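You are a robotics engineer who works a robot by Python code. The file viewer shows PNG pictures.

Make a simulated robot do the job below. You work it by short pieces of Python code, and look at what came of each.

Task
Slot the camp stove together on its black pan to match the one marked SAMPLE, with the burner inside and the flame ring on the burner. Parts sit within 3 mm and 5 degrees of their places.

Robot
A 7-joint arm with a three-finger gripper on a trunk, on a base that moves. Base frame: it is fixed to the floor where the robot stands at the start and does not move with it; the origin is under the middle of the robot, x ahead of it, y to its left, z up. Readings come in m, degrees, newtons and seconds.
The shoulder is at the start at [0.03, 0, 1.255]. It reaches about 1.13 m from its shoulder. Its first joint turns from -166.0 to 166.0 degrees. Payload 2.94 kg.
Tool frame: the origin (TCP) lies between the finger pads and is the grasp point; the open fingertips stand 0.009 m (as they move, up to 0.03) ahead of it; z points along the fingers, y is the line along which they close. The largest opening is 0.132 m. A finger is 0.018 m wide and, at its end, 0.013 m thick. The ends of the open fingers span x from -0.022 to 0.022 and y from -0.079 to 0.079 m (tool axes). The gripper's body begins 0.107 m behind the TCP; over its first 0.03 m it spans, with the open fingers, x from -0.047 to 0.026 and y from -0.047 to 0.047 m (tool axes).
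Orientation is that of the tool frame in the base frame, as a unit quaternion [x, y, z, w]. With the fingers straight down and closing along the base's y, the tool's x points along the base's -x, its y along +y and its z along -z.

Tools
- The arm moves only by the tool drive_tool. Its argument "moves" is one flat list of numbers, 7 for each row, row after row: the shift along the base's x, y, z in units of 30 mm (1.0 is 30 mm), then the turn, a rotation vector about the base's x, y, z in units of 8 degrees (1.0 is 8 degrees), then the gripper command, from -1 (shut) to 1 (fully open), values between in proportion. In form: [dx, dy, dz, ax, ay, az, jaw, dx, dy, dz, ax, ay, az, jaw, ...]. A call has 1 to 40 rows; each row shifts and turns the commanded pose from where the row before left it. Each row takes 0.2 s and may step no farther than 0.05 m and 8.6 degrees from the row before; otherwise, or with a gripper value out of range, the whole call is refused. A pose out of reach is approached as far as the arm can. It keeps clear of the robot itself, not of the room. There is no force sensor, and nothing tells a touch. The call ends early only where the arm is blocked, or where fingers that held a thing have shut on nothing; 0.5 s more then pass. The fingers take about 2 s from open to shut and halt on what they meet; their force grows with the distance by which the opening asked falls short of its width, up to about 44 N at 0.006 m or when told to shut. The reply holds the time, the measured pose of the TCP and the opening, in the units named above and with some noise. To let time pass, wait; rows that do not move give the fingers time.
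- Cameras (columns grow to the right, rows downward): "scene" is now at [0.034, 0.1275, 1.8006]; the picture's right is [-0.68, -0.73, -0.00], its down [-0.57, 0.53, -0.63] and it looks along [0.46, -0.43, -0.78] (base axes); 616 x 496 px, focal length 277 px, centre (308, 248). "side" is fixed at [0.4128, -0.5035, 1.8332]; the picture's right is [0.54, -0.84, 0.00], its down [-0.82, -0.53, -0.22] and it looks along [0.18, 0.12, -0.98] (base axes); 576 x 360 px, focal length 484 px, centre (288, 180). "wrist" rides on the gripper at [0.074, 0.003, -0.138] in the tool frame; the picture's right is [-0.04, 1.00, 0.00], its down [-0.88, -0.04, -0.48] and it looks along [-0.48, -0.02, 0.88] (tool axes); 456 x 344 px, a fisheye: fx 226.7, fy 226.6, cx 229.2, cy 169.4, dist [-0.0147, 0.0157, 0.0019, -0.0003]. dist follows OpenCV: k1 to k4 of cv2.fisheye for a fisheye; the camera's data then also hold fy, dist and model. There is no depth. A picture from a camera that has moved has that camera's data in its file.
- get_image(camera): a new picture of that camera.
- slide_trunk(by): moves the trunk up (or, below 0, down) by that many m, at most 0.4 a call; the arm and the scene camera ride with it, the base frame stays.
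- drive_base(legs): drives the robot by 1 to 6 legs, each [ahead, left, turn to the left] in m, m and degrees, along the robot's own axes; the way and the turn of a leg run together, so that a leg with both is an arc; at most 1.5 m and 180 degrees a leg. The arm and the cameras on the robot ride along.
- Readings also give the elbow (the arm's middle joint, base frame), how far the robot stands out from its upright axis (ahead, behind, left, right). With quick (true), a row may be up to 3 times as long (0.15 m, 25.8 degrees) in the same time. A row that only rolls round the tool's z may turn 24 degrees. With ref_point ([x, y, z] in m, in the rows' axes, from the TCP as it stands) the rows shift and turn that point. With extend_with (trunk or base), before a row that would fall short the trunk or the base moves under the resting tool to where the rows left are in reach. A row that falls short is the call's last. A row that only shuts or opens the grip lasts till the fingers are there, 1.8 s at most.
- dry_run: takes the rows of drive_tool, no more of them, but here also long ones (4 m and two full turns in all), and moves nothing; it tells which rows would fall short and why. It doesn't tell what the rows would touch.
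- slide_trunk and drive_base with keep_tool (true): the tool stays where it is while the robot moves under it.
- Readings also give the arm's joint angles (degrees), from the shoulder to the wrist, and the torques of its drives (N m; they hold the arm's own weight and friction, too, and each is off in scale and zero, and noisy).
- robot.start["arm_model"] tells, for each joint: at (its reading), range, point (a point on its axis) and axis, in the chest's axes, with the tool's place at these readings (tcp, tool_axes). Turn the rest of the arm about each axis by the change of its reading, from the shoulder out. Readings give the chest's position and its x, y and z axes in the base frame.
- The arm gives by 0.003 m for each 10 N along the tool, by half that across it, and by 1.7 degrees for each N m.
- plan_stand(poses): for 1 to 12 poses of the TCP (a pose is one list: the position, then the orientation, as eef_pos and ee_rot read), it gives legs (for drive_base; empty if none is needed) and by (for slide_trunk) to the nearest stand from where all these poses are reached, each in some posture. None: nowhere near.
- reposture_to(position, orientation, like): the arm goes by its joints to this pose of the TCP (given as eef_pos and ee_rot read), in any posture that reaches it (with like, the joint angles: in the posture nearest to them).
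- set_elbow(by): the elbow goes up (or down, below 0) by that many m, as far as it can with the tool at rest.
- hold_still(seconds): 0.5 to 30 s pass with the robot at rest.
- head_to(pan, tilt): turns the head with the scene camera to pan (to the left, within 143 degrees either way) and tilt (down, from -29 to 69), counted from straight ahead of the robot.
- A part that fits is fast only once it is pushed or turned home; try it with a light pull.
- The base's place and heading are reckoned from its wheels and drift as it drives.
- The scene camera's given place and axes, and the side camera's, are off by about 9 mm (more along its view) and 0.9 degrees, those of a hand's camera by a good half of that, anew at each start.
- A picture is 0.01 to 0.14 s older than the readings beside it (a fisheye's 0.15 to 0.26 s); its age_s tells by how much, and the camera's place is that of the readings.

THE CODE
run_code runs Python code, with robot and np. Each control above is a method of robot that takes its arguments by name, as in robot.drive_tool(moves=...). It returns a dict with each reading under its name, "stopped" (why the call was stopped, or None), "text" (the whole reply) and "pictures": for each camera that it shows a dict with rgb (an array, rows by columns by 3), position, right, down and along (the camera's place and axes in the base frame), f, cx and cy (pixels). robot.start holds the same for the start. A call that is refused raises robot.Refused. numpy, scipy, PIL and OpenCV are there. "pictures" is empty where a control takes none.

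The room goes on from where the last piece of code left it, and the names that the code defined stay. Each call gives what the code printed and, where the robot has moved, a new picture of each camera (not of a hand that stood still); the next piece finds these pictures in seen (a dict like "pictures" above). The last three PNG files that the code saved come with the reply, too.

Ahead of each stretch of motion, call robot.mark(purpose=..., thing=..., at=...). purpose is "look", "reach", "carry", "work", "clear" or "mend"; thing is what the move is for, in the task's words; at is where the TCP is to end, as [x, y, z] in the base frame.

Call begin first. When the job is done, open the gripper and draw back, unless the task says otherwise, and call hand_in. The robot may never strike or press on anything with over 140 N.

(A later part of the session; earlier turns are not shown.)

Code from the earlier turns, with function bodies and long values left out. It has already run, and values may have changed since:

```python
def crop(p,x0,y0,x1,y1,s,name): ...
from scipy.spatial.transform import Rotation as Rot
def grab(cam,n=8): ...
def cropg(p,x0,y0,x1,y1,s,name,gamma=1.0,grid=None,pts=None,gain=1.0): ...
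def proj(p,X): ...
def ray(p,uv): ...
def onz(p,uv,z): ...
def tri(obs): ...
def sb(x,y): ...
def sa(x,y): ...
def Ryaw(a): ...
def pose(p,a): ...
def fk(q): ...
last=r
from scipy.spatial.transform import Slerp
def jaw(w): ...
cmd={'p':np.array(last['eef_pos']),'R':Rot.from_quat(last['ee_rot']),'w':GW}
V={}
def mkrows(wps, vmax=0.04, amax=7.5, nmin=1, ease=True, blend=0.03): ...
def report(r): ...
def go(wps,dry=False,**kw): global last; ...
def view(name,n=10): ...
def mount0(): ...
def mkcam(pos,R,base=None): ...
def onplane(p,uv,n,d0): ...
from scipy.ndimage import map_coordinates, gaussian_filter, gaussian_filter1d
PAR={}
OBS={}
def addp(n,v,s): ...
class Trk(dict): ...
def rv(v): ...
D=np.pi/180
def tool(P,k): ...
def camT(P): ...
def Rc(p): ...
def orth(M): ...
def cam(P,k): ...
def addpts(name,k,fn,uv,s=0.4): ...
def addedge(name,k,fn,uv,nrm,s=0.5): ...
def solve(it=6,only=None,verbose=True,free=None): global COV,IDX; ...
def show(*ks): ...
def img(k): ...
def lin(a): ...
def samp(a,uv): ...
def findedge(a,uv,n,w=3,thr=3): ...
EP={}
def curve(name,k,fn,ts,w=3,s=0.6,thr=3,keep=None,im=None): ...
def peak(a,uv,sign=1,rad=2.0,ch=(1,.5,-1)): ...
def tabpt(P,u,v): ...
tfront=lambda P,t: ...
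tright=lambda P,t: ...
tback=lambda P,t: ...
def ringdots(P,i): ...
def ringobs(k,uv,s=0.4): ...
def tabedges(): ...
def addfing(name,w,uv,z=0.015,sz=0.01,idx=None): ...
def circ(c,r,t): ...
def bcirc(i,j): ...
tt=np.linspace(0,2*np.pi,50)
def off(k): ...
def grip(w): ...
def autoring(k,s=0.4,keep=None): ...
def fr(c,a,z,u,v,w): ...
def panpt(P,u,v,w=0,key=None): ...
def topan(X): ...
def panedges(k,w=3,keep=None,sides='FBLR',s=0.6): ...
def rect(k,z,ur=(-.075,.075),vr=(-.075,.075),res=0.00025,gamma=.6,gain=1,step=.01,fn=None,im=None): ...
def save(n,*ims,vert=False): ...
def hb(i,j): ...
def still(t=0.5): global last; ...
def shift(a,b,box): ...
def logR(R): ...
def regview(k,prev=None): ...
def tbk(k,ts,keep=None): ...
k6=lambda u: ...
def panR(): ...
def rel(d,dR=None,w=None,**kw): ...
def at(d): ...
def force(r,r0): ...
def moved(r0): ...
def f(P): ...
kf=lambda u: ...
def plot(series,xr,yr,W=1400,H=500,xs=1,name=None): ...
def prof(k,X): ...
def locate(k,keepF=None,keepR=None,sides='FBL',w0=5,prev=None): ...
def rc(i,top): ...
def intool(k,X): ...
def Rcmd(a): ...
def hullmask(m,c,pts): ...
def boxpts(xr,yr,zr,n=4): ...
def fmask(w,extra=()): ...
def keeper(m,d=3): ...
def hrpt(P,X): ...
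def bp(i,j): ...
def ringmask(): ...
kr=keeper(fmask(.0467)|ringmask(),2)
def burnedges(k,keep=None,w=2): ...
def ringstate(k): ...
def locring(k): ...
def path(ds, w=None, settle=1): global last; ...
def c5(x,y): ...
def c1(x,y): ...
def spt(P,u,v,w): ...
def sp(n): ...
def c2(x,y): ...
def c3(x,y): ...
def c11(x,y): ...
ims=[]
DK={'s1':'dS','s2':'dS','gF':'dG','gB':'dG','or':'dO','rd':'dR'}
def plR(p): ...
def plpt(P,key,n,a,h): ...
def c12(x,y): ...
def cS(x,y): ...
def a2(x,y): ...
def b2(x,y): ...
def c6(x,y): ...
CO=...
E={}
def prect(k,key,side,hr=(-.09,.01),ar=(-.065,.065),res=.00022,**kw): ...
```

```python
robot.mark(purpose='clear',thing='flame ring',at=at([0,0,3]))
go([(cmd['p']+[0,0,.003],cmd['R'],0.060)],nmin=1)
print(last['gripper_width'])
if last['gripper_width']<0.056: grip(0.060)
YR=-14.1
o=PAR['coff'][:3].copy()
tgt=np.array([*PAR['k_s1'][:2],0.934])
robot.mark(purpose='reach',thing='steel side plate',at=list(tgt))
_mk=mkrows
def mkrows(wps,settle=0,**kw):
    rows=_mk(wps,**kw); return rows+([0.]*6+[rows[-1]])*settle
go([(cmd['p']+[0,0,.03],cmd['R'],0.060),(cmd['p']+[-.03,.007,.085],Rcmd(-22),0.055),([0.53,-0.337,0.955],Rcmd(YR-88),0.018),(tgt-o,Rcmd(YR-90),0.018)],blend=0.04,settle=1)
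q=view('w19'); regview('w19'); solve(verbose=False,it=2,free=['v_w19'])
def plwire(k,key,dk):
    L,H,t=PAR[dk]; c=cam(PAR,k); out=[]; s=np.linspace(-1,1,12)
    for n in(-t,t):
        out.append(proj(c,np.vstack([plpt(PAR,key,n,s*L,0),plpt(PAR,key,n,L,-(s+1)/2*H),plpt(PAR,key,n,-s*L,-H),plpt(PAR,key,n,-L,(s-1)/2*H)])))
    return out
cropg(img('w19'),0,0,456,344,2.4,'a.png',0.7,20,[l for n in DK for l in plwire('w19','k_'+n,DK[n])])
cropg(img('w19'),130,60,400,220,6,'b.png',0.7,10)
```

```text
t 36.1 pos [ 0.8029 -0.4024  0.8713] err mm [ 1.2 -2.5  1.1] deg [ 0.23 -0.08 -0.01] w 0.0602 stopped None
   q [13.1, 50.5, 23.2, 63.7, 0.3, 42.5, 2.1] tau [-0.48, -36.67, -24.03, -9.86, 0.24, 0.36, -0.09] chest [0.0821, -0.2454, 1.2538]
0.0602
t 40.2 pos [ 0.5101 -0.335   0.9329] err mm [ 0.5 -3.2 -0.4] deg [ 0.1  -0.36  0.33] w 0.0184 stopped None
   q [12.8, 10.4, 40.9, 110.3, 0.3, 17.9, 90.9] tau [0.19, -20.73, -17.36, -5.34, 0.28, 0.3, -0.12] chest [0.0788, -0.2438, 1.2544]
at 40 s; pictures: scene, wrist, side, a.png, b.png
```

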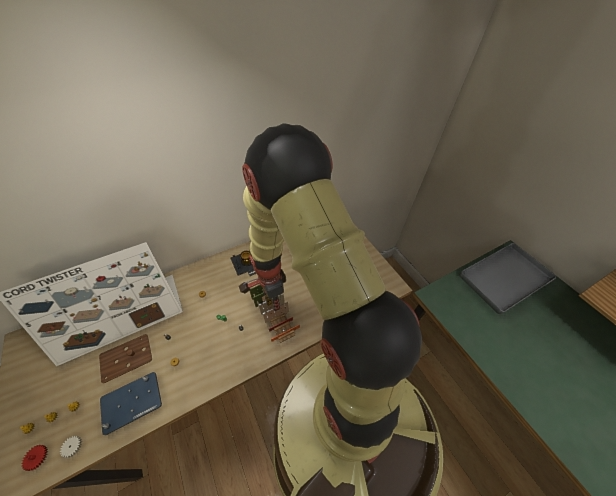

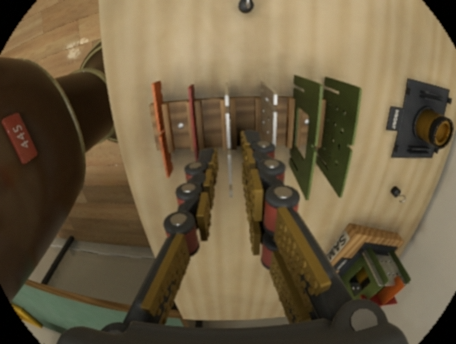

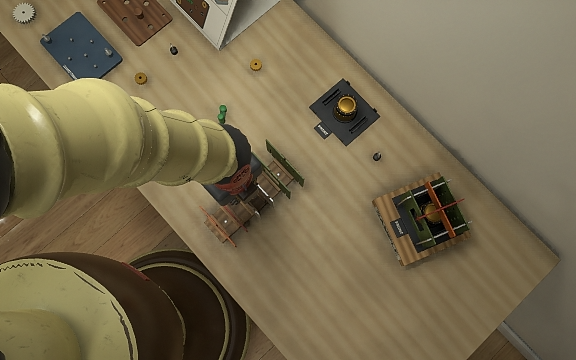

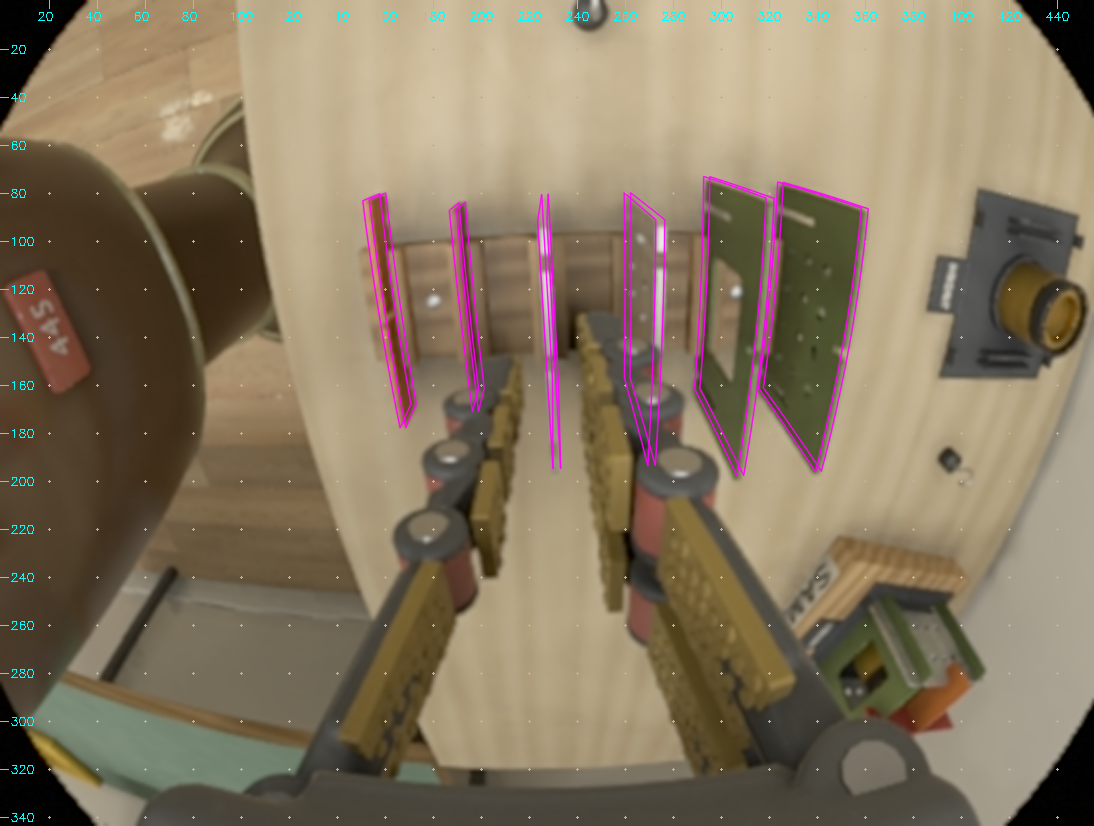

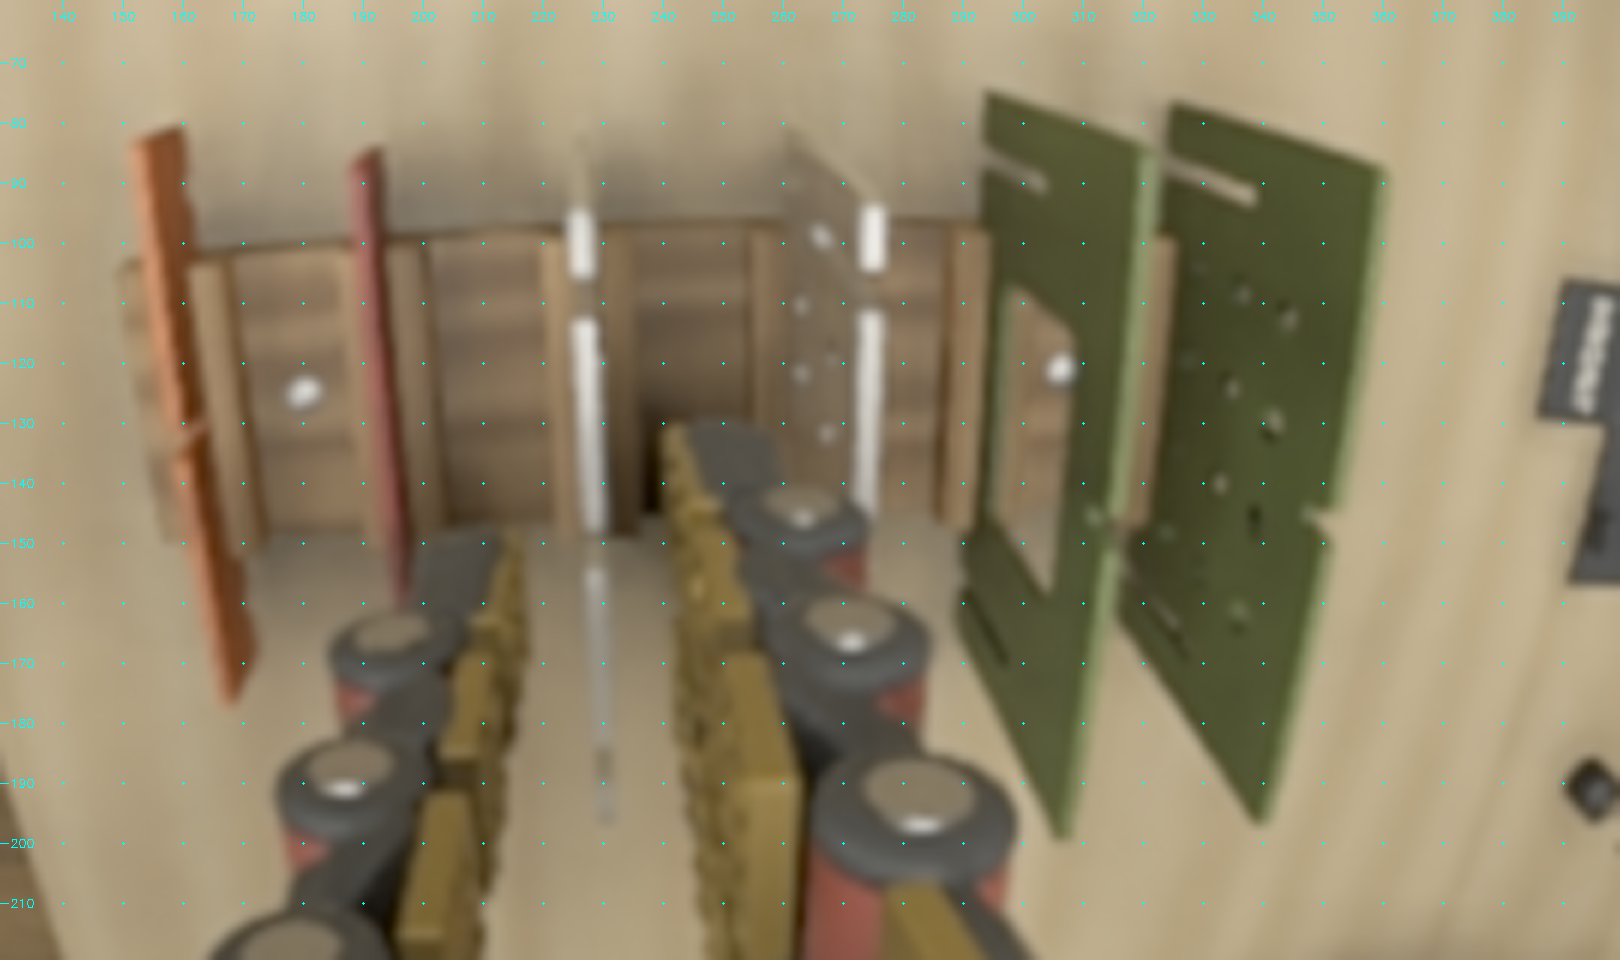

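```python
def lin(a):
    x=np.clip(a,0,255)/255; return np.where(x<=0.04045,x/12.92,((x+0.055)/1.055)**2.4)
vs=np.arange(55,69,.1); ser=[]
p_=samp(img('w7'),proj(cam(PAR,'w7'),panpt(PAR,np.linspace(-.03,.03,60)[:,None],vs[None]/1000,-.003)))[...,1]
for y in (p_.mean(0),lin(p_).mean(0)):
    y=(y-y[0])/(y[-1]-y[0]); ser+=[(vs,y),(vs,np.gradient(y)*15)]
plot(ser,(55,69),(-.3,1.3),name='c.png')
cropg(img('w19'),205,70,295,205,8,'b.png',1.0,10)
```

```text
at 40 s; pictures: c.png, b.png
```

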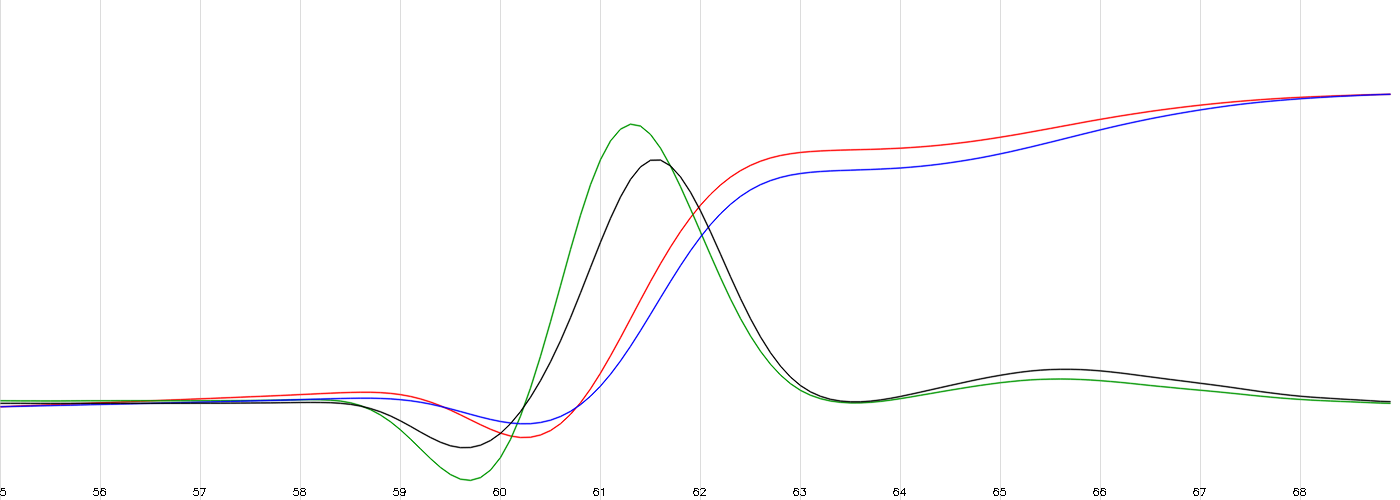

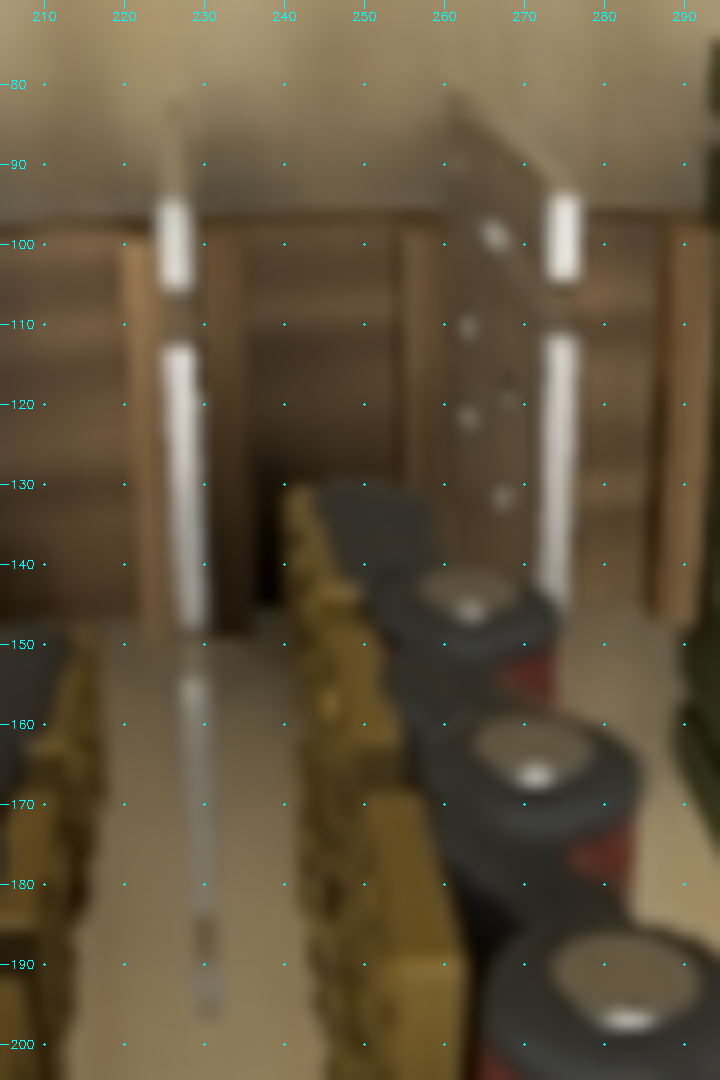

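```python
from scipy.ndimage import spline_filter
_SP={}
def splin(k):
    if k not in _SP:
        a=lin(img(k))*255; _SP[k]=[spline_filter(a[...,c],3,mode='nearest') for c in range(3)]
    return _SP[k]
def sampl(k,uv): return np.stack([map_coordinates(c,[uv[...,1],uv[...,0]],order=3,mode='nearest',prefilter=False) for c in splin(k)],-1)
def findedge(k,uv,n,w=3,thr=1.5):
    ts=np.arange(-w-1,w+1.01,.1); S=sampl(k,uv[:,None]+n[:,None]*ts[None,:,None]); sh=img(k).shape
    G=np.linalg.norm(gaussian_filter1d(S,4,axis=1,order=1,mode='nearest'),axis=-1)*10; G=G[:,10:-10]; ts=ts[10:-10]
    i=G.argmax(1); ok=(i>0)&(i<len(ts)-1)&(G.max(1)>thr)&(uv[:,0]>3)&(uv[:,1]>3)&(uv[:,0]<sh[1]-4)&(uv[:,1]<sh[0]-4)
    return uv+n*ts[i][:,None],ok
def curve(name,k,fn,ts,w=3,s=0.6,thr=1.5,keep=None,im=None,vis=None,ridge=None):
    OBS.pop(name,None); EP.pop(name,None)
    ts=np.array(ts,float); c=cam(PAR,k); X=fn(PAR,ts); uv=proj(c,X); t=proj(c,fn(PAR,ts+1e-4))-uv; t/=np.linalg.norm(t,axis=1,keepdims=True); n=np.c_[-t[:,1],t[:,0]]
    if ridge is None: e,ok=findedge(im or k,uv,n,w,thr)
    else:
        hw,ch=ridge; hw=hw*c['f']/np.linalg.norm(X-c['position'],axis=1); hw=np.maximum(hw,1.2); ds=np.arange(-w,w+.01,.05)
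        f=lambda o:sampl(im or k,uv[:,None]+n[:,None]*(ds[None,:]+o[:,None])[...,None])@np.array(ch,float)
        gl=f(-hw+.6)-f(-hw-.6); gr=f(hw-.6)-f(hw+.6); G=np.sqrt(np.maximum(gl,0)*np.maximum(gr,0)); i=G.argmax(1)
        ok=(i>0)&(i<len(ds)-1)&(G.max(1)>thr)&(uv>4).all(1)&(uv<[451,339]).all(1); e=uv+n*ds[i][:,None]
    if keep is not None: ok&=keep(uv)
    if vis is not None: ok&=vis(X)
    if ok.sum()<1: return
    tt_=ts[ok]; addedge(name,k,lambda P:fn(P,tt_),e[ok],n[ok],s); EP[name]=(im or k,e[ok])
def occl(k,keys,m=0.002):
    C=cam(PAR,k)['position']
    def vis(X):
        ok=np.ones(len(X),bool)
        for key in keys:
            p=PAR[key]; L,H,t=PAR[DK[key[-2:]]]; R=plR(p); c=(C-p[:3])@R; x=(X-p[:3])@R; d=x-c
            with np.errstate(divide='ignore',invalid='ignore'):
                t1=(np.array([-t-m,-L-m,-H-m])-c)/d; t2=(np.array([t+m,L+m,m])-c)/d
            tn=np.minimum(t1,t2).max(1); tf=np.maximum(t1,t2).min(1); ok&=~((tn<tf)&(tn<1))
        return ok
    return vis
def platesil(k,key,others=(),keep=None,w=2,s=.6,edges='TNFB',im=None,thr=2.5,behind=()):
    dk=DK[key[-2:]]; p=PAR[key]; L,H,t=PAR[dk]; c=(cam(PAR,k)['position']-p[:3])@plR(p); v1=occl(k,[o for o in others if o!=key]); C=cam(PAR,k)['position']
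    v2=occl(k,[o for o in behind if o!=key]); vis=lambda X:v1(X)&v2(C+(X-C)*3)
    for sn in(-1,1):
        ff=c[0]*sn>t
        for e,f2,fn,ts in [('T',c[2]>0,lambda P,t,sn=sn:plpt(P,key,sn*P[dk][2],t*P[dk][0],0),np.r_[np.linspace(-.92,-.14,7),np.linspace(.14,.92,7)]),
                           ('N',c[1]>L,lambda P,t,sn=sn:plpt(P,key,sn*P[dk][2],P[dk][0],-t*P[dk][1]),np.linspace(.15,.85,7 if H>.05 else 3)),
                           ('F',c[1]<-L,lambda P,t,sn=sn:plpt(P,key,sn*P[dk][2],-P[dk][0],-t*P[dk][1]),np.linspace(.15,.85,7 if H>.05 else 3)),
                           ('B',False,lambda P,t,sn=sn:plpt(P,key,sn*P[dk][2],t*P[dk][0],-P[dk][1]),[-.94,-.9,.9,.94] if dk=='dG' else [-.92,-.84,-.76,.76,.84,.92])]:
            nm=f'e_{key}{e}{sn}_{im or k}'; OBS.pop(nm,None); EP.pop(nm,None)
            if e in edges and ff!=f2: curve(nm,k,fn,ts,w=w,s=s,keep=keep,vis=vis,im=im,thr=thr)
addp('slS',[0.0355,0.003,0.003],[.001,.001,.001])
def silvertop(k,key,others=(),keep=None,w=2,s=.4,im=None,thr=3):
    vis=occl(k,[o for o in others if o!=key])
    a=np.r_[np.linspace(.006,.030,7),.0415,.045]
    curve(f'e_{key}r_{im or k}',k,lambda P,t:plpt(P,key,0,t,0),np.r_[-a,a],w=w,s=s,keep=keep,vis=vis,im=im,ridge=(.0015,(0,0,1)),thr=thr)
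    for i,f in enumerate([lambda P:P['dS'][0],lambda P:P['slS'][0]+P['slS'][1],lambda P:P['slS'][0]-P['slS'][1],lambda P:P['slS'][2]]):
        for sg in(1,-1): curve(f'e_{key}c{i}{sg}_{im or k}',k,lambda P,t,f=f,sg=sg:plpt(P,key,t,sg*f(P),0),[0.],w=min(w,2.5),s=s,keep=keep,vis=vis,im=im,thr=3*thr)
def marks(k): return [e for n,(kk,E) in EP.items() if kk==k for e in E]
RK=['k_'+n for n in DK]
for n in list(OBS):
    if n.startswith('k_'): f=OBS[n]; OBS[n]=lambda P,f=f:f(P)/1.5
addp('rackz',[0.807],[.005])
for n in DK: OBS['z_'+n]=lambda P,n=n:np.array([(P['k_'+n][2]-P[DK[n]][1]-P['rackz'][0])/.0001])
OBS['sameH']=lambda P:np.array([P['dS'][1]-P['dG'][1],P['dO'][1]-P['dR'][1]])/.0003
def c19(x,y): return (130+x/6-.5,60+y/6-.5)
for n,s,uv in [('s1',1,(581,209)),('s1',-1,(608,826)),('s2',1,(873,203)),('gF',1,(1149,147)),('gF',-1,(1063,842)),('gB',1,(1382,168)),('gB',-1,(1260,829)),('or',1,(138,141)),('or',-1,(232,710))]:
    addpts(f'k_{n}{s}w19','w19',lambda P,n=n,s=s:plpt(P,'k_'+n,[0],s*P[DK[n]][0],0),[c19(*uv)],1.0)
solve(verbose=False,free=['v_w19'])
bm=[np.vstack([hb(i,j)(PAR,tt) for i,j in [(0,None),(0,1),(2,3)]])]
KEEP={k:keeper(fmask(V[k]['read']['gripper_width'],bm if k in('w4','w5','w6','w7','w8','w9','w10') else ())) for k in V}
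for k in ['w14','w15','w16','w17','w18']: KEEP[k]=kr
def burnvis(k):
    m=np.zeros((344,456),np.uint8); hullmask(m,cam(PAR,k),np.vstack([panpt(PAR,.026*np.cos(tt),.026*np.sin(tt),z) for z in (0,.046)])); kk=keeper(m); return lambda u:kk(u)&KEEP[k](u)
import time; t_=time.time()
for it in range(2):
    for k in ['w5','w6','w7','w8','w9','w10','w11','w14','w15','w16','w17','w18']: panedges(k,2,keep=KEEP[k])
    panedges('w19',2.5,keep=burnvis('w19'),sides='FLR'); panedges('S',2); tabedges()
    for k in ['w4','w5','w12','w13']:
        curve('tf_'+k,k,tfront,np.arange(.02,.6,.03),w=2,keep=KEEP[k]); curve('tr_'+k,k,tright,np.arange(.02,.42,.03),w=2,keep=KEEP[k])
    curve('tf_w19','w19',tfront,np.arange(.02,.9,.03),w=2.5,keep=KEEP['w19'])
    for k in ['w2','w6','w7','w11','w12','w13','w19']:
        for n in ['gF','gB']: platesil(k,'k_'+n,RK,KEEP[k],behind=RK,edges='NFB' if k!='w19' else 'TNFB')
    for k in ['w2','w12','w13','w19']:
        for n in ['or','rd']: platesil(k,'k_'+n,RK,KEEP[k],w=1.5)
        for n in ['s1','s2']: silvertop(k,'k_'+n,RK,KEEP[k])
    for k in ['w2','w6','w11','w12','w13','w19']:
        for n in ['gF','gB']: curve(f'e_k_{n}r_{k}',k,lambda P,t,n=n:plpt(P,'k_'+n,0,t,0),np.r_[np.linspace(-.052,-.007,7),np.linspace(.007,.052,7)],w=2,s=.5,keep=KEEP[k],ridge=(.0013,(0,1,0)),thr=4)
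    solve(verbose=False,it=4)
print(time.time()-t_)
print({n:round(float(np.sqrt(np.mean(OBS[n](PAR)**2))),1) for n in OBS if np.sqrt(np.mean(OBS[n](PAR)**2))>1.3})
show(*RK,'dS','dG','dO','dR','slS','rackz','mount','intr','pdim','table','pan','coff')
def plintool(k,key):
    p,R=tool(PAR,k); Rp=R.T@plR(PAR[key]); print(key,'in tool',intool(k,PAR[key][:3])*1000,'along',Rp[:,1]/D,'up',Rp[:,2]/D)
plintool('w19','k_s1'); print(off('w19')[0]*1000,np.degrees(off('w19')[1].as_rotvec()))
cropg(img('w19'),130,60,400,220,6,'b.png',0.7,10,marks('w19'))
```

```text
7.844870328903198
{'tc_w2': 1.9, 'rel_w7': 1.3, 'bp3w15': 2.0, 'smgFRw2': 1.6, 'panF_w6': 1.3, 'e_k_s1c3-1_w2': 4.9, 'e_k_s2c21_w2': 5.0, 'e_k_gFr_w2': 1.8, 'e_k_gBr_w2': 2.5, 'e_k_gFr_w6': 1.5}
k_s1 [ 0.5095 -0.3351  0.888  -0.2487  0.     -0.0001] +- [0.0004 0.0004 0.001  0.0022 0.0349 0.0016]
k_s2 [ 0.5463 -0.3444  0.888  -0.2519 -0.     -0.0001] +- [0.0004 0.0004 0.001  0.0031 0.0349 0.0017]
k_gF [ 0.5833 -0.3538  0.8879 -0.2524  0.0054 -0.    ] +- [0.0004 0.0004 0.001  0.003  0.0044 0.0015]
k_gB [ 0.6204 -0.3631  0.8878 -0.25    0.0055  0.0011] +- [0.0004 0.0004 0.001  0.0027 0.0038 0.0014]
k_or [ 0.4355 -0.3165  0.8324 -0.2436  0.0092 -0.0002] +- [0.0005 0.0005 0.0013 0.0032 0.0096 0.0017]
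k_rd [ 0.4726 -0.3258  0.8323 -0.245   0.0036 -0.    ] +- [0.0005 0.0005 0.0013 0.0033 0.0128 0.0017]
dS [0.0475 0.08   0.0015] +- [0.0001 0.0004 0.0003]
dG [0.0569 0.0799 0.0014] +- [0.0001 0.0004 0.0001]
dO [0.057  0.0244 0.0013] +- [0.0002 0.0009 0.0001]
dR [0.0488 0.0244 0.0014] +- [0.0003 0.0009 0.0002]
slS [0.0359 0.0032 0.0032] +- [0.0001 0.0001 0.0001]
rackz [0.808] +- [0.001]
mount [ 0.0009 -0.0073  0.008  -0.0091 -0.0026  0.0009] +- [0.0003 0.0005 0.0008 0.0019 0.0023 0.0011]
intr [ 0.0002  0.081  -0.0652] +- [0.001  0.4991 0.3836]
pdim [0.0528 0.0618 0.003 ] +- [0.0001 0.0001 0.0002]
table [ 0.2317 -0.8214  0.8    -0.2469  0.5582] +- [0.0007 0.0008 0.001  0.0012 0.0011]
pan [ 0.8035 -0.4022 -0.2665] +- [0.0004 0.0003 0.0016]
coff [-0.     -0.0026  0.0006  0.0009 -0.0021  0.0024] +- [0.0005 0.0005 0.0005 0.001  0.001  0.0011]
k_s1 in tool [-2.02   -0.7398 45.029 ] along [57.2947  0.3375  0.0956] up [  0.0946   0.1669 -57.2955]
[ 0.9267 -1.5299 -0.2841] [ 0.0986 -0.2914  0.3162]
at 40 s; pictures: b.png
```

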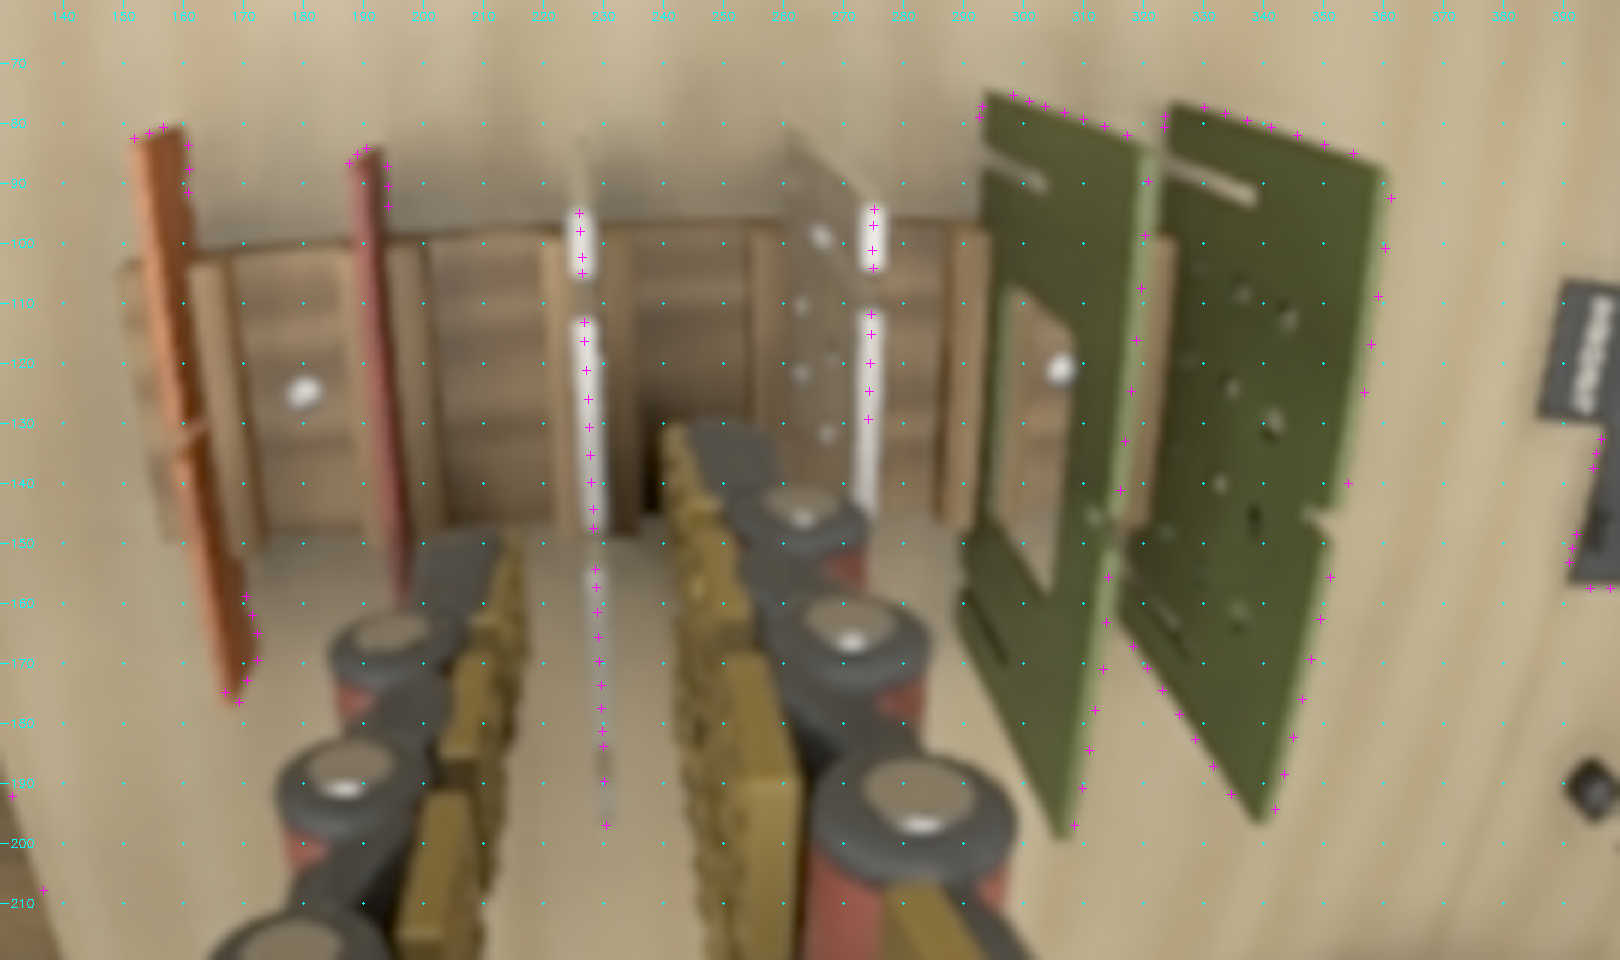

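```python
def approach(k,key,ztop,w=0.014,x=0.,thing='',vmax=0.018):
    p,R=tool(PAR,k); d=R@(intool(k,PAR[key][:3])-[x,0,ztop])
    Rw=Ryaw(PAR[key][3]/D-90); dR=Rw*Rot.from_matrix(R).inv(); print('d',d*1000,'dR',np.degrees(dR.as_rotvec()))
    robot.mark(purpose='reach',thing=thing,at=[float(v) for v in p+d])
    r0=last; go([(cmd['p']+d*[1,1,.35],dR*cmd['R'],(w+cmd['w'])/2),(cmd['p']+d,dR*cmd['R'],w)],vmax=vmax,blend=0.005); print(moved(r0),force(last,r0))
approach('w19','k_s1',0.008,thing='steel side plate')
r0=last; grip(0.0); print(moved(r0),force(last,r0))
q=view('w20'); regview('w20'); solve(verbose=False,it=2,free=['v_w20'])
cropg(img('w20'),130,60,420,240,5.5,'b.png',0.7,10)
```

```text
d [ -1.0855  -1.7538 -37.0341] dR [-0.0444  0.1832 -0.3377]
t 41.5 pos [ 0.509  -0.3355  0.896 ] err mm [ 0.5 -1.9 -0.2] deg [ 0.1  -0.29  0.02] w 0.0145 stopped None
   q [13.1, 15.8, 41.1, 109.4, 0.2, 13.6, 91.6] tau [-0.44, -22.26, -16.88, -4.72, 0.17, 0.14, -0.12] chest [0.079, -0.2439, 1.2544]
[ -0.93  -0.77 -36.9 ] [ 0.6 -0.8 -1.5]
t 42.9 pos [ 0.5092 -0.3351  0.8959] err mm [ 0.7 -1.5 -0.3] deg [ 0.1  -0.29  0.02] w 0.0023 stopped None
   q [13.0, 16.6, 39.8, 110.1, 0.1, 13.3, 91.6] tau [-0.35, -21.83, -16.64, -4.18, 0.14, 0.26, -0.08] chest [0.079, -0.2439, 1.2544]
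[ 0.09  0.44 -0.1 ] [0.6 0.3 0.3]
at 43 s; pictures: scene, wrist, side, b.png
```

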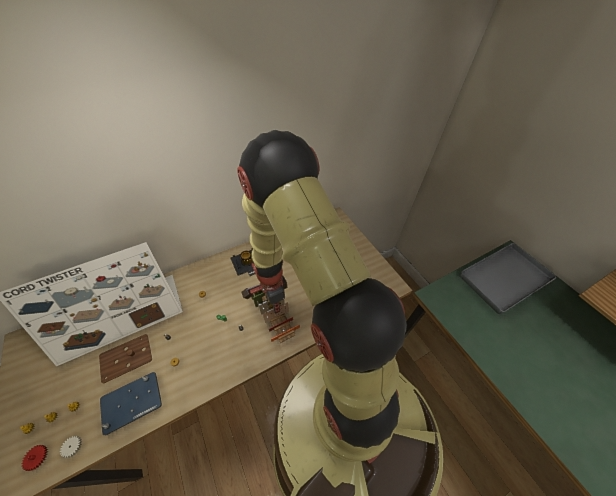

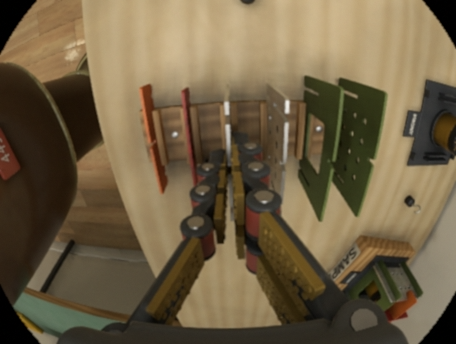

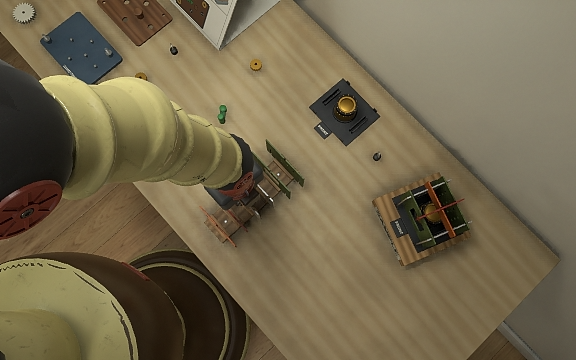

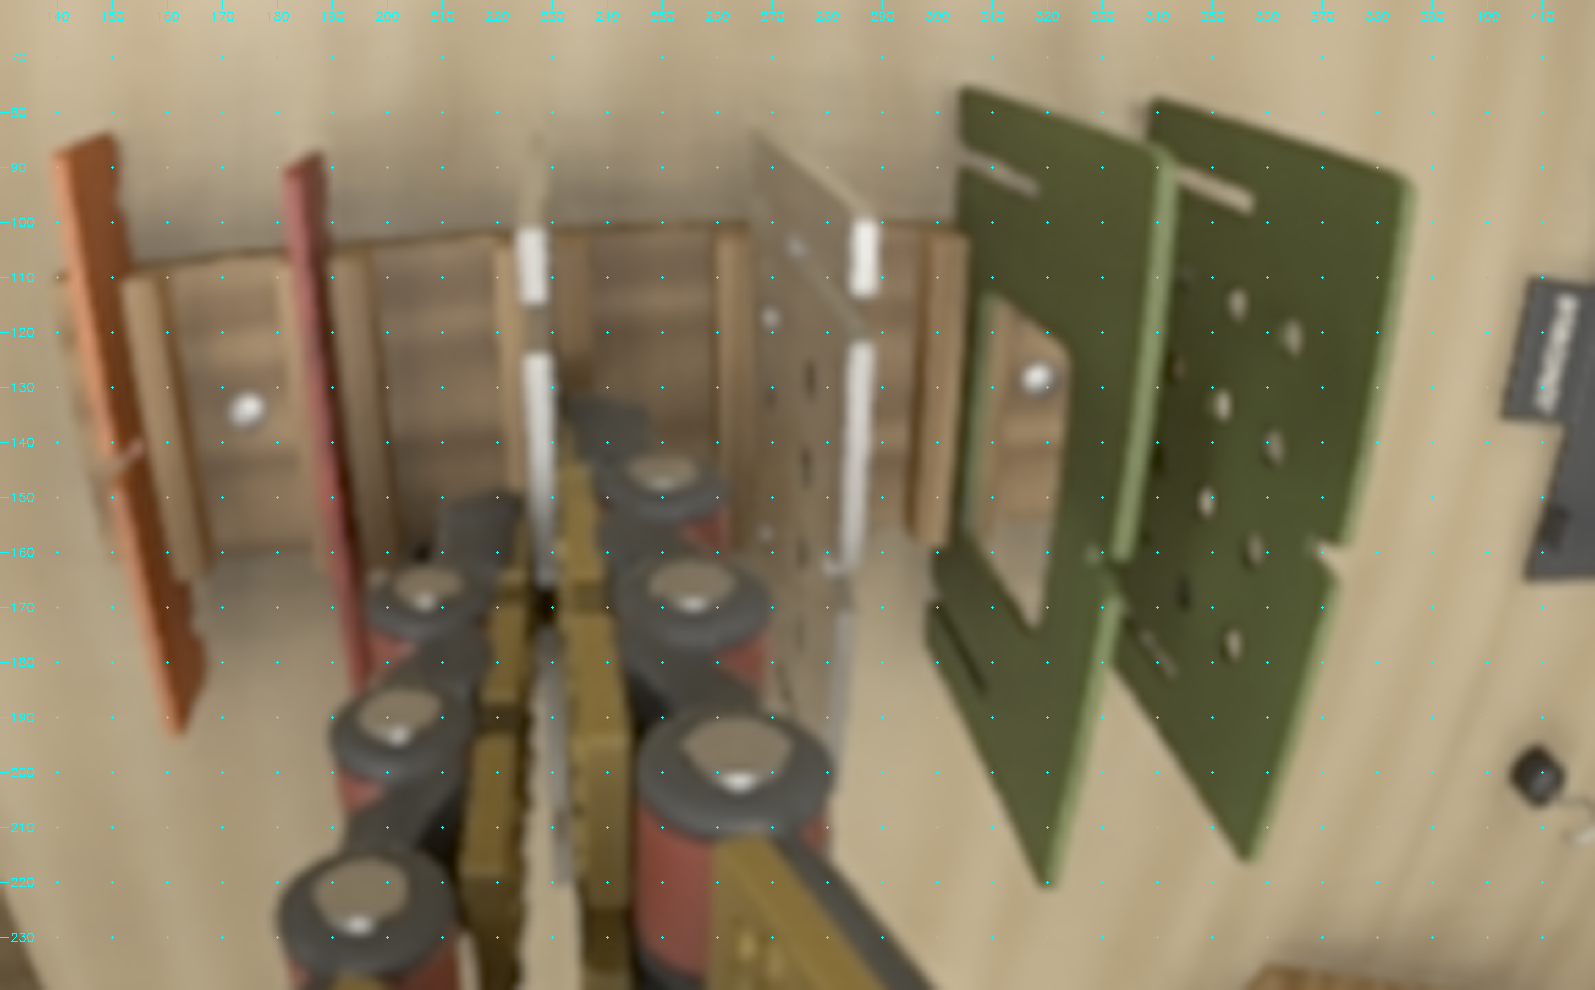

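```python
BH=np.array([[0,1,0],[1,0,0],[0,0,-1.]])
_cam=cam
def cam(P,k):
    if k=='H': c=camT(P); return mkcam(BH@c['position'],BH@Rc(c),c)
    return _cam(P,k)
def locrack(k,names,ws=(3,1.5)):
    KEEP[k]=keeper(fmask(V[k]['read']['gripper_width'])); RK_=['k_'+n for n in names]
    for w in ws:
        curve('tf_'+k,k,tfront,np.arange(.02,.9,.03),w=w,keep=KEEP[k])
        for n in names:
            if n[0]=='s': silvertop(k,'k_'+n,RK_,KEEP[k],w=w)
            else: platesil(k,'k_'+n,RK_,KEEP[k],behind=RK_,w=w)
        solve(verbose=False,free=['v_'+k])
locrack('w20',['s2','gF','gB','or','rd'])
def hold(n,k):
    p,R=tool(PAR,k); X=BH@intool(k,PAR['k_'+n][:3])
    addp('h_'+n,[0,X[1],X[2],0,0,0],[.001,.003,.003,1*D,1*D,1*D])
    def f(P):
        p,R=tool(P,k); h=P['h_'+n]; X=p+R@BH@h[:3]; a=R@BH@plR(h)[:,1]
        return np.array([(X[2]-P['k_'+n][2])/.0003,((X-P['k_'+n][:3])@a)/.0005,a[2]/(.15*D)])
    OBS['hold_'+n]=f
hold('s1','w20')
for w in (2,1.5): silvertop('H','h_s1',im='w20',w=w,keep=lambda u:u[:,1]<168); solve(verbose='h_s1',free=['h_s1','v_w20'])
show('h_s1'); print(PAR['h_s1'][3:]/D)
VS=0.0437
YP=PAR['pan'][2]/D
o=off('w17')[0]; oR=off('w17')[1]; print(o,np.degrees(oR.as_rotvec()))
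Rp=oR.inv()*Ryaw(YP)
h=PAR['h_s1']; tgt=panpt(PAR,0,-VS,0.080+0.022)-Ryaw(YP).as_matrix()@BH@h[:3]
robot.mark(purpose='carry',thing='steel side plate',at=list(tgt))
p0=cmd['p'].copy(); R0_=cmd['R']
def mid(Ra,Rb,t): return Slerp([0,1],Rot.concatenate([Ra,Rb]))(t)
go([(p0+[0,0,.115],R0_,0),(np.r_[(tgt-o)[:2],0.995],Rp,0),(tgt-o,Rp,0)],blend=0.02,settle=1)
q=view('w21'); regview('w21'); solve(verbose=False,it=2,free=['v_w21'])
cropg(img('w21'),0,0,456,344,2.4,'a.png',0.7,20)
cropg(img('w21'),190,50,350,200,7,'b.png',0.7,10)
```

```text
{'e_h_s1r_w20': 0.5, 'e_h_s1c01_w20': 0.1, 'e_h_s1c11_w20': 0.6, 'e_h_s1c21_w20': 0.4, 'e_h_s1c31_w20': 0.4}
{'e_h_s1r_w20': 0.5, 'e_h_s1c01_w20': 0.2, 'e_h_s1c11_w20': 0.7, 'e_h_s1c21_w20': 0.6, 'e_h_s1c31_w20': 0.3}
h_s1 [-0.      0.     -0.0094 -0.0023  0.      0.0009] +- [0.0002 0.0002 0.0003 0.0064 0.0175 0.0029]
[-0.1329  0.0001  0.0524]
[ 0.0011 -0.0025  0.0004] [ 0.2934 -0.0315  0.0574]
t 48.2 pos [ 0.7905 -0.4447  0.916 ] err mm [-0.4 -2.9  2. ] deg [ 0.18 -0.02  0.04] w 0.0023 stopped None
   q [16.5, 47.1, 20.9, 67.2, -0.2, 44.3, -0.8] tau [-0.94, -37.24, -24.06, -10.04, 0.29, 0.19, -0.05] chest [0.0821, -0.2453, 1.2545]
at 48 s; pictures: scene, wrist, side, a.png, b.png
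```

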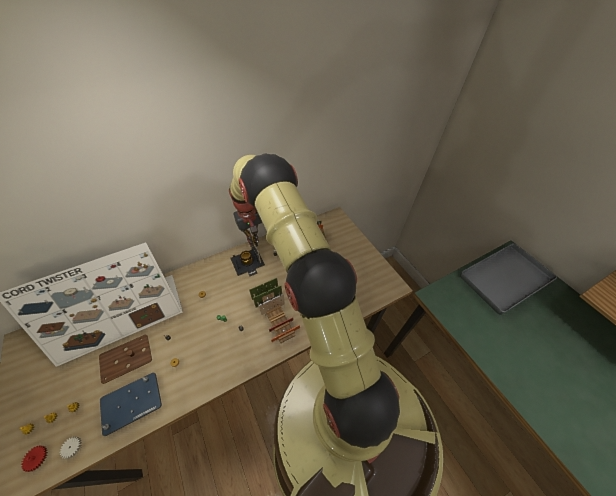

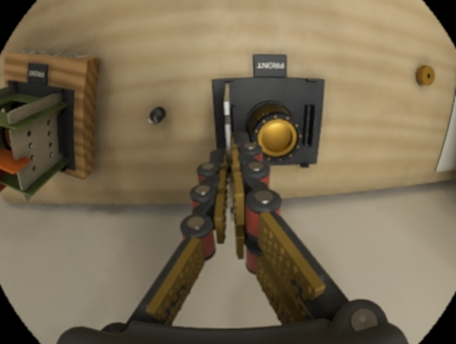

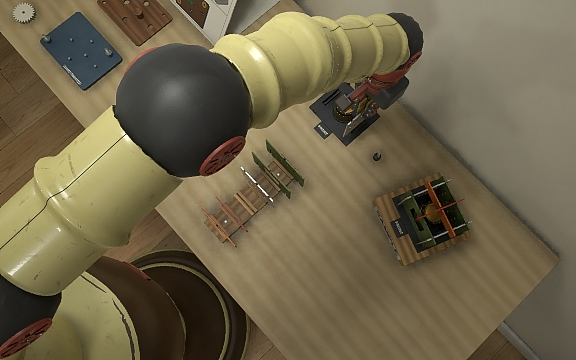

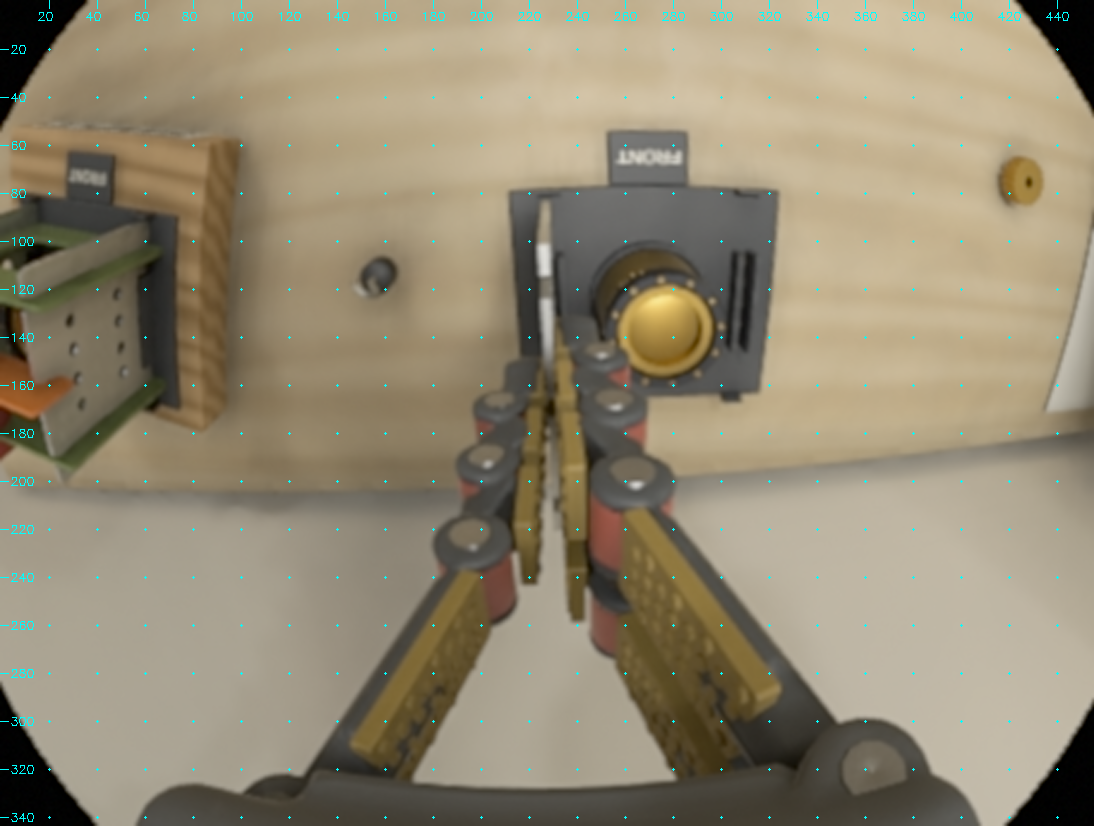

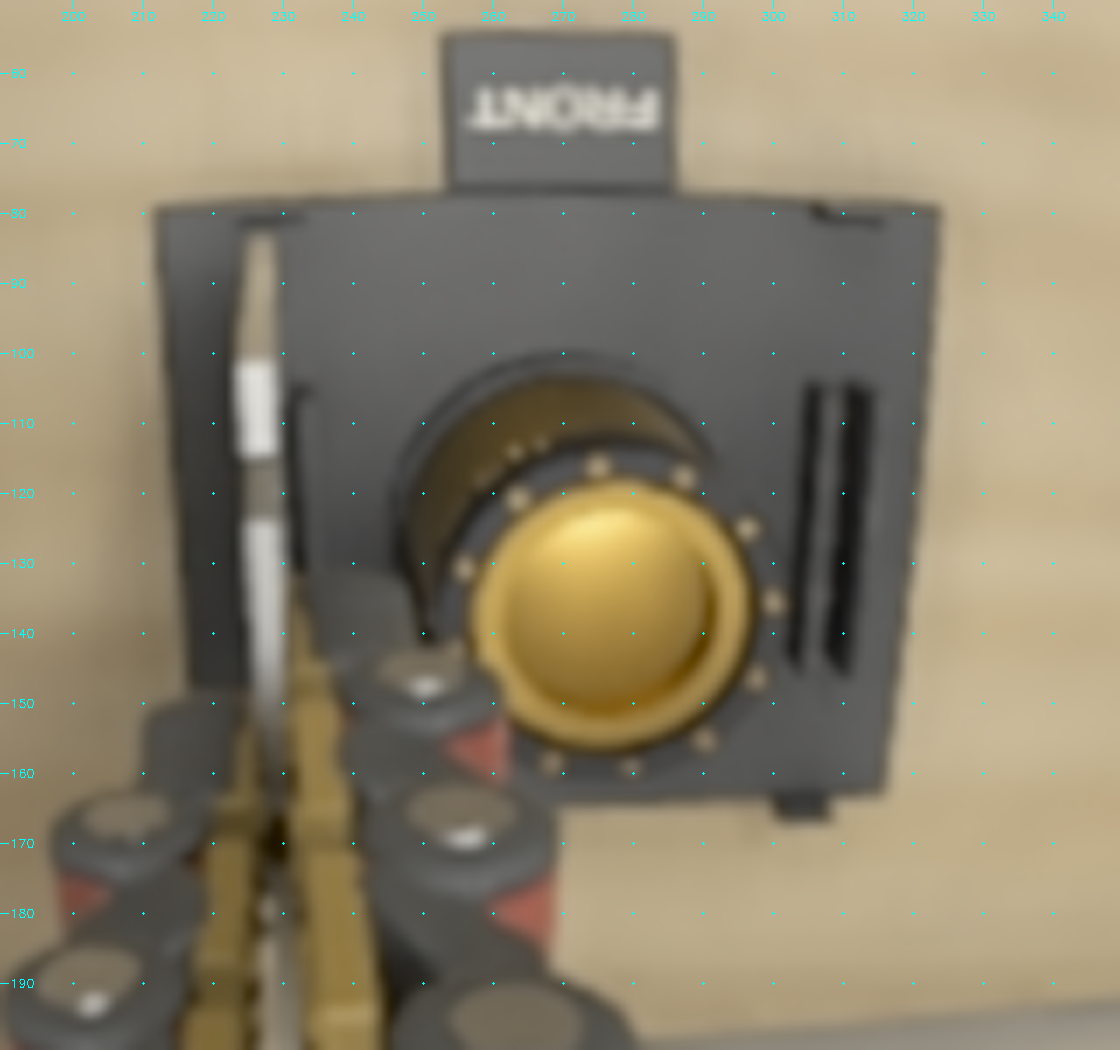

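```python
def heldbox(n,m=0.0005):
    L,H,t=PAR[DK[n]]; B=boxpts((-t-m,t+m),(-L,L),(-H,0),5); return plpt(PAR,'h_'+n,B[:,0],B[:,1],B[:,2])@BH
def silverend(k,key,im=None,w=2,keep=None,s=.4):
    curve(f'e_{key}v_{im or k}',k,lambda P,t:plpt(P,key,0,P['dS'][0],-t),np.linspace(.012,.070,9),w=w,s=s,im=im,ridge=(.0015,(1,0,0)),thr=3,keep=keep)
    curve(f'e_{key}b_{im or k}',k,lambda P,t:plpt(P,key,t,P['dS'][0],-P['dS'][1]),[0.],w=w,s=s,im=im,thr=3,keep=keep)
PLACED=[]
def locpan(k,n=None,ws=(4,1.5),new=True):
    if new: view(k); regview(k); solve(verbose=False,it=2,free=['v_'+k])
    KEEP[k]=keeper(fmask(V[k]['read']['gripper_width'],[heldbox(n)] if n else []))
    for w in ws:
        m=np.zeros((344,456),np.uint8); c=cam(PAR,k)
        for key in PLACED:
            L,H,t=PAR[DK[key[-2:]]]; B=boxpts((-t,t),(-L,L),(-H,0),5); hullmask(m,c,plpt(PAR,key,B[:,0],B[:,1],B[:,2]))
        k1=keeper(m); k2=burnvis(k)
        panedges(k,w,keep=lambda u:k1(u)&k2(u),s=.4); solve(verbose=False,free=['v_'+k])
def heldstate(k,n,tg):
    p,R=tool(PAR,k); L,H,t=PAR[DK[n]]; f=lambda a,h:(topan(p+R@BH@plpt(PAR,'h_'+n,0,a,h))-[*tg,0])*1000
    print('bottom near',f(L,-H).round(2),'far',f(-L,-H).round(2),'mid',f(0,-H).round(2),'top mid',f(0,0).round(2))
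    Rp=panR().T@R@BH@plR(PAR['h_'+n]); a=np.round(np.arctan2(Rp[1,0],Rp[0,0])/(np.pi/2))*np.pi/2
    e=logR(Rp@rv([0,0,-a]))/D; print('rot err (pan axes, deg)',e.round(2),'off',(off(k)[0]@panR()*1000).round(2)); return f(0,-H),e
locpan('w21','s1',new=False)
silvertop('H','h_s1',im='w21',w=1.5,keep=lambda u:u[:,1]<148); silverend('H','h_s1','w21')
solve(verbose='w21'); show('h_s1','pdim','pan'); print(PAR['h_s1'][3:]/D)
heldstate('w21','s1',(0,-VS))
def profl(k,X): return sampl(k,proj(cam(PAR,k),X)).mean(-1).mean(0)
vs=np.arange(33,56,.05); ser=[]
for k,sg,u0,u1 in [('w7',1,-.015,.015),('w10',1,-.015,.015),('w11',-1,-.022,-.017),('w14',1,-.018,-.006),('w14',-1,-.018,-.006),('w21',1,-.015,-.005),('w21',-1,-.018,-.006)]:
    ser.append((vs,profl(k,panpt(PAR,np.linspace(u0,u1,30)[:,None],sg*vs[None]/1000,0.008)))); print(k,sg,topan(cam(PAR,k)['position']))
plot(ser,(33,56),(0,22),name='c.png')
cropg(img('w21'),205,70,255,130,16,'b.png',0.6,10,marks('w21'))
```

```text
{'rd_w21': 0.5, 'panF_w21': 0.4, 'panB_w21': 0.5, 'panL_w21': 0.4, 'panR_w21': 0.3, 'e_h_s1r_w21': 0.3, 'e_h_s1c01_w21': 0.0, 'e_h_s1c11_w21': 0.5, 'e_h_s1c21_w21': 0.5, 'e_h_s1v_w21': 0.1, 'e_h_s1b_w21': 2.9}
h_s1 [-0.0001  0.0002 -0.0091 -0.004   0.003   0.0023] +- [0.0002 0.0003 0.0009 0.005  0.0036 0.003 ]
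pdim [0.0528 0.0618 0.003 ] +- [0.0001 0.0001 0.0002]
pan [ 0.8034 -0.4023 -0.2661] +- [0.0003 0.0003 0.0015]
[-0.2291  0.172   0.1343]
bottom near [-48.21  -1.    22.13] far [46.76 -1.53 22.13] mid [-0.72 -1.26 22.13] top mid [ -0.72  -0.75 102.19]
rot err (pan axes, deg) [-0.37 -0.   -0.32] off [ 1.07 -2.9   0.33]
w7 1 [0.0021 0.0765 0.1779]
w10 1 [0.0038 0.0758 0.1684]
w11 -1 [-0.0166  0.0761  0.2454]
w14 1 [-0.0752  0.0062  0.2281]
w14 -1 [-0.0752  0.0062  0.2281]
w21 1 [-0.0771 -0.0401  0.24  ]
w21 -1 [-0.0771 -0.0401  0.24  ]
at 48 s; pictures: c.png, b.png
```

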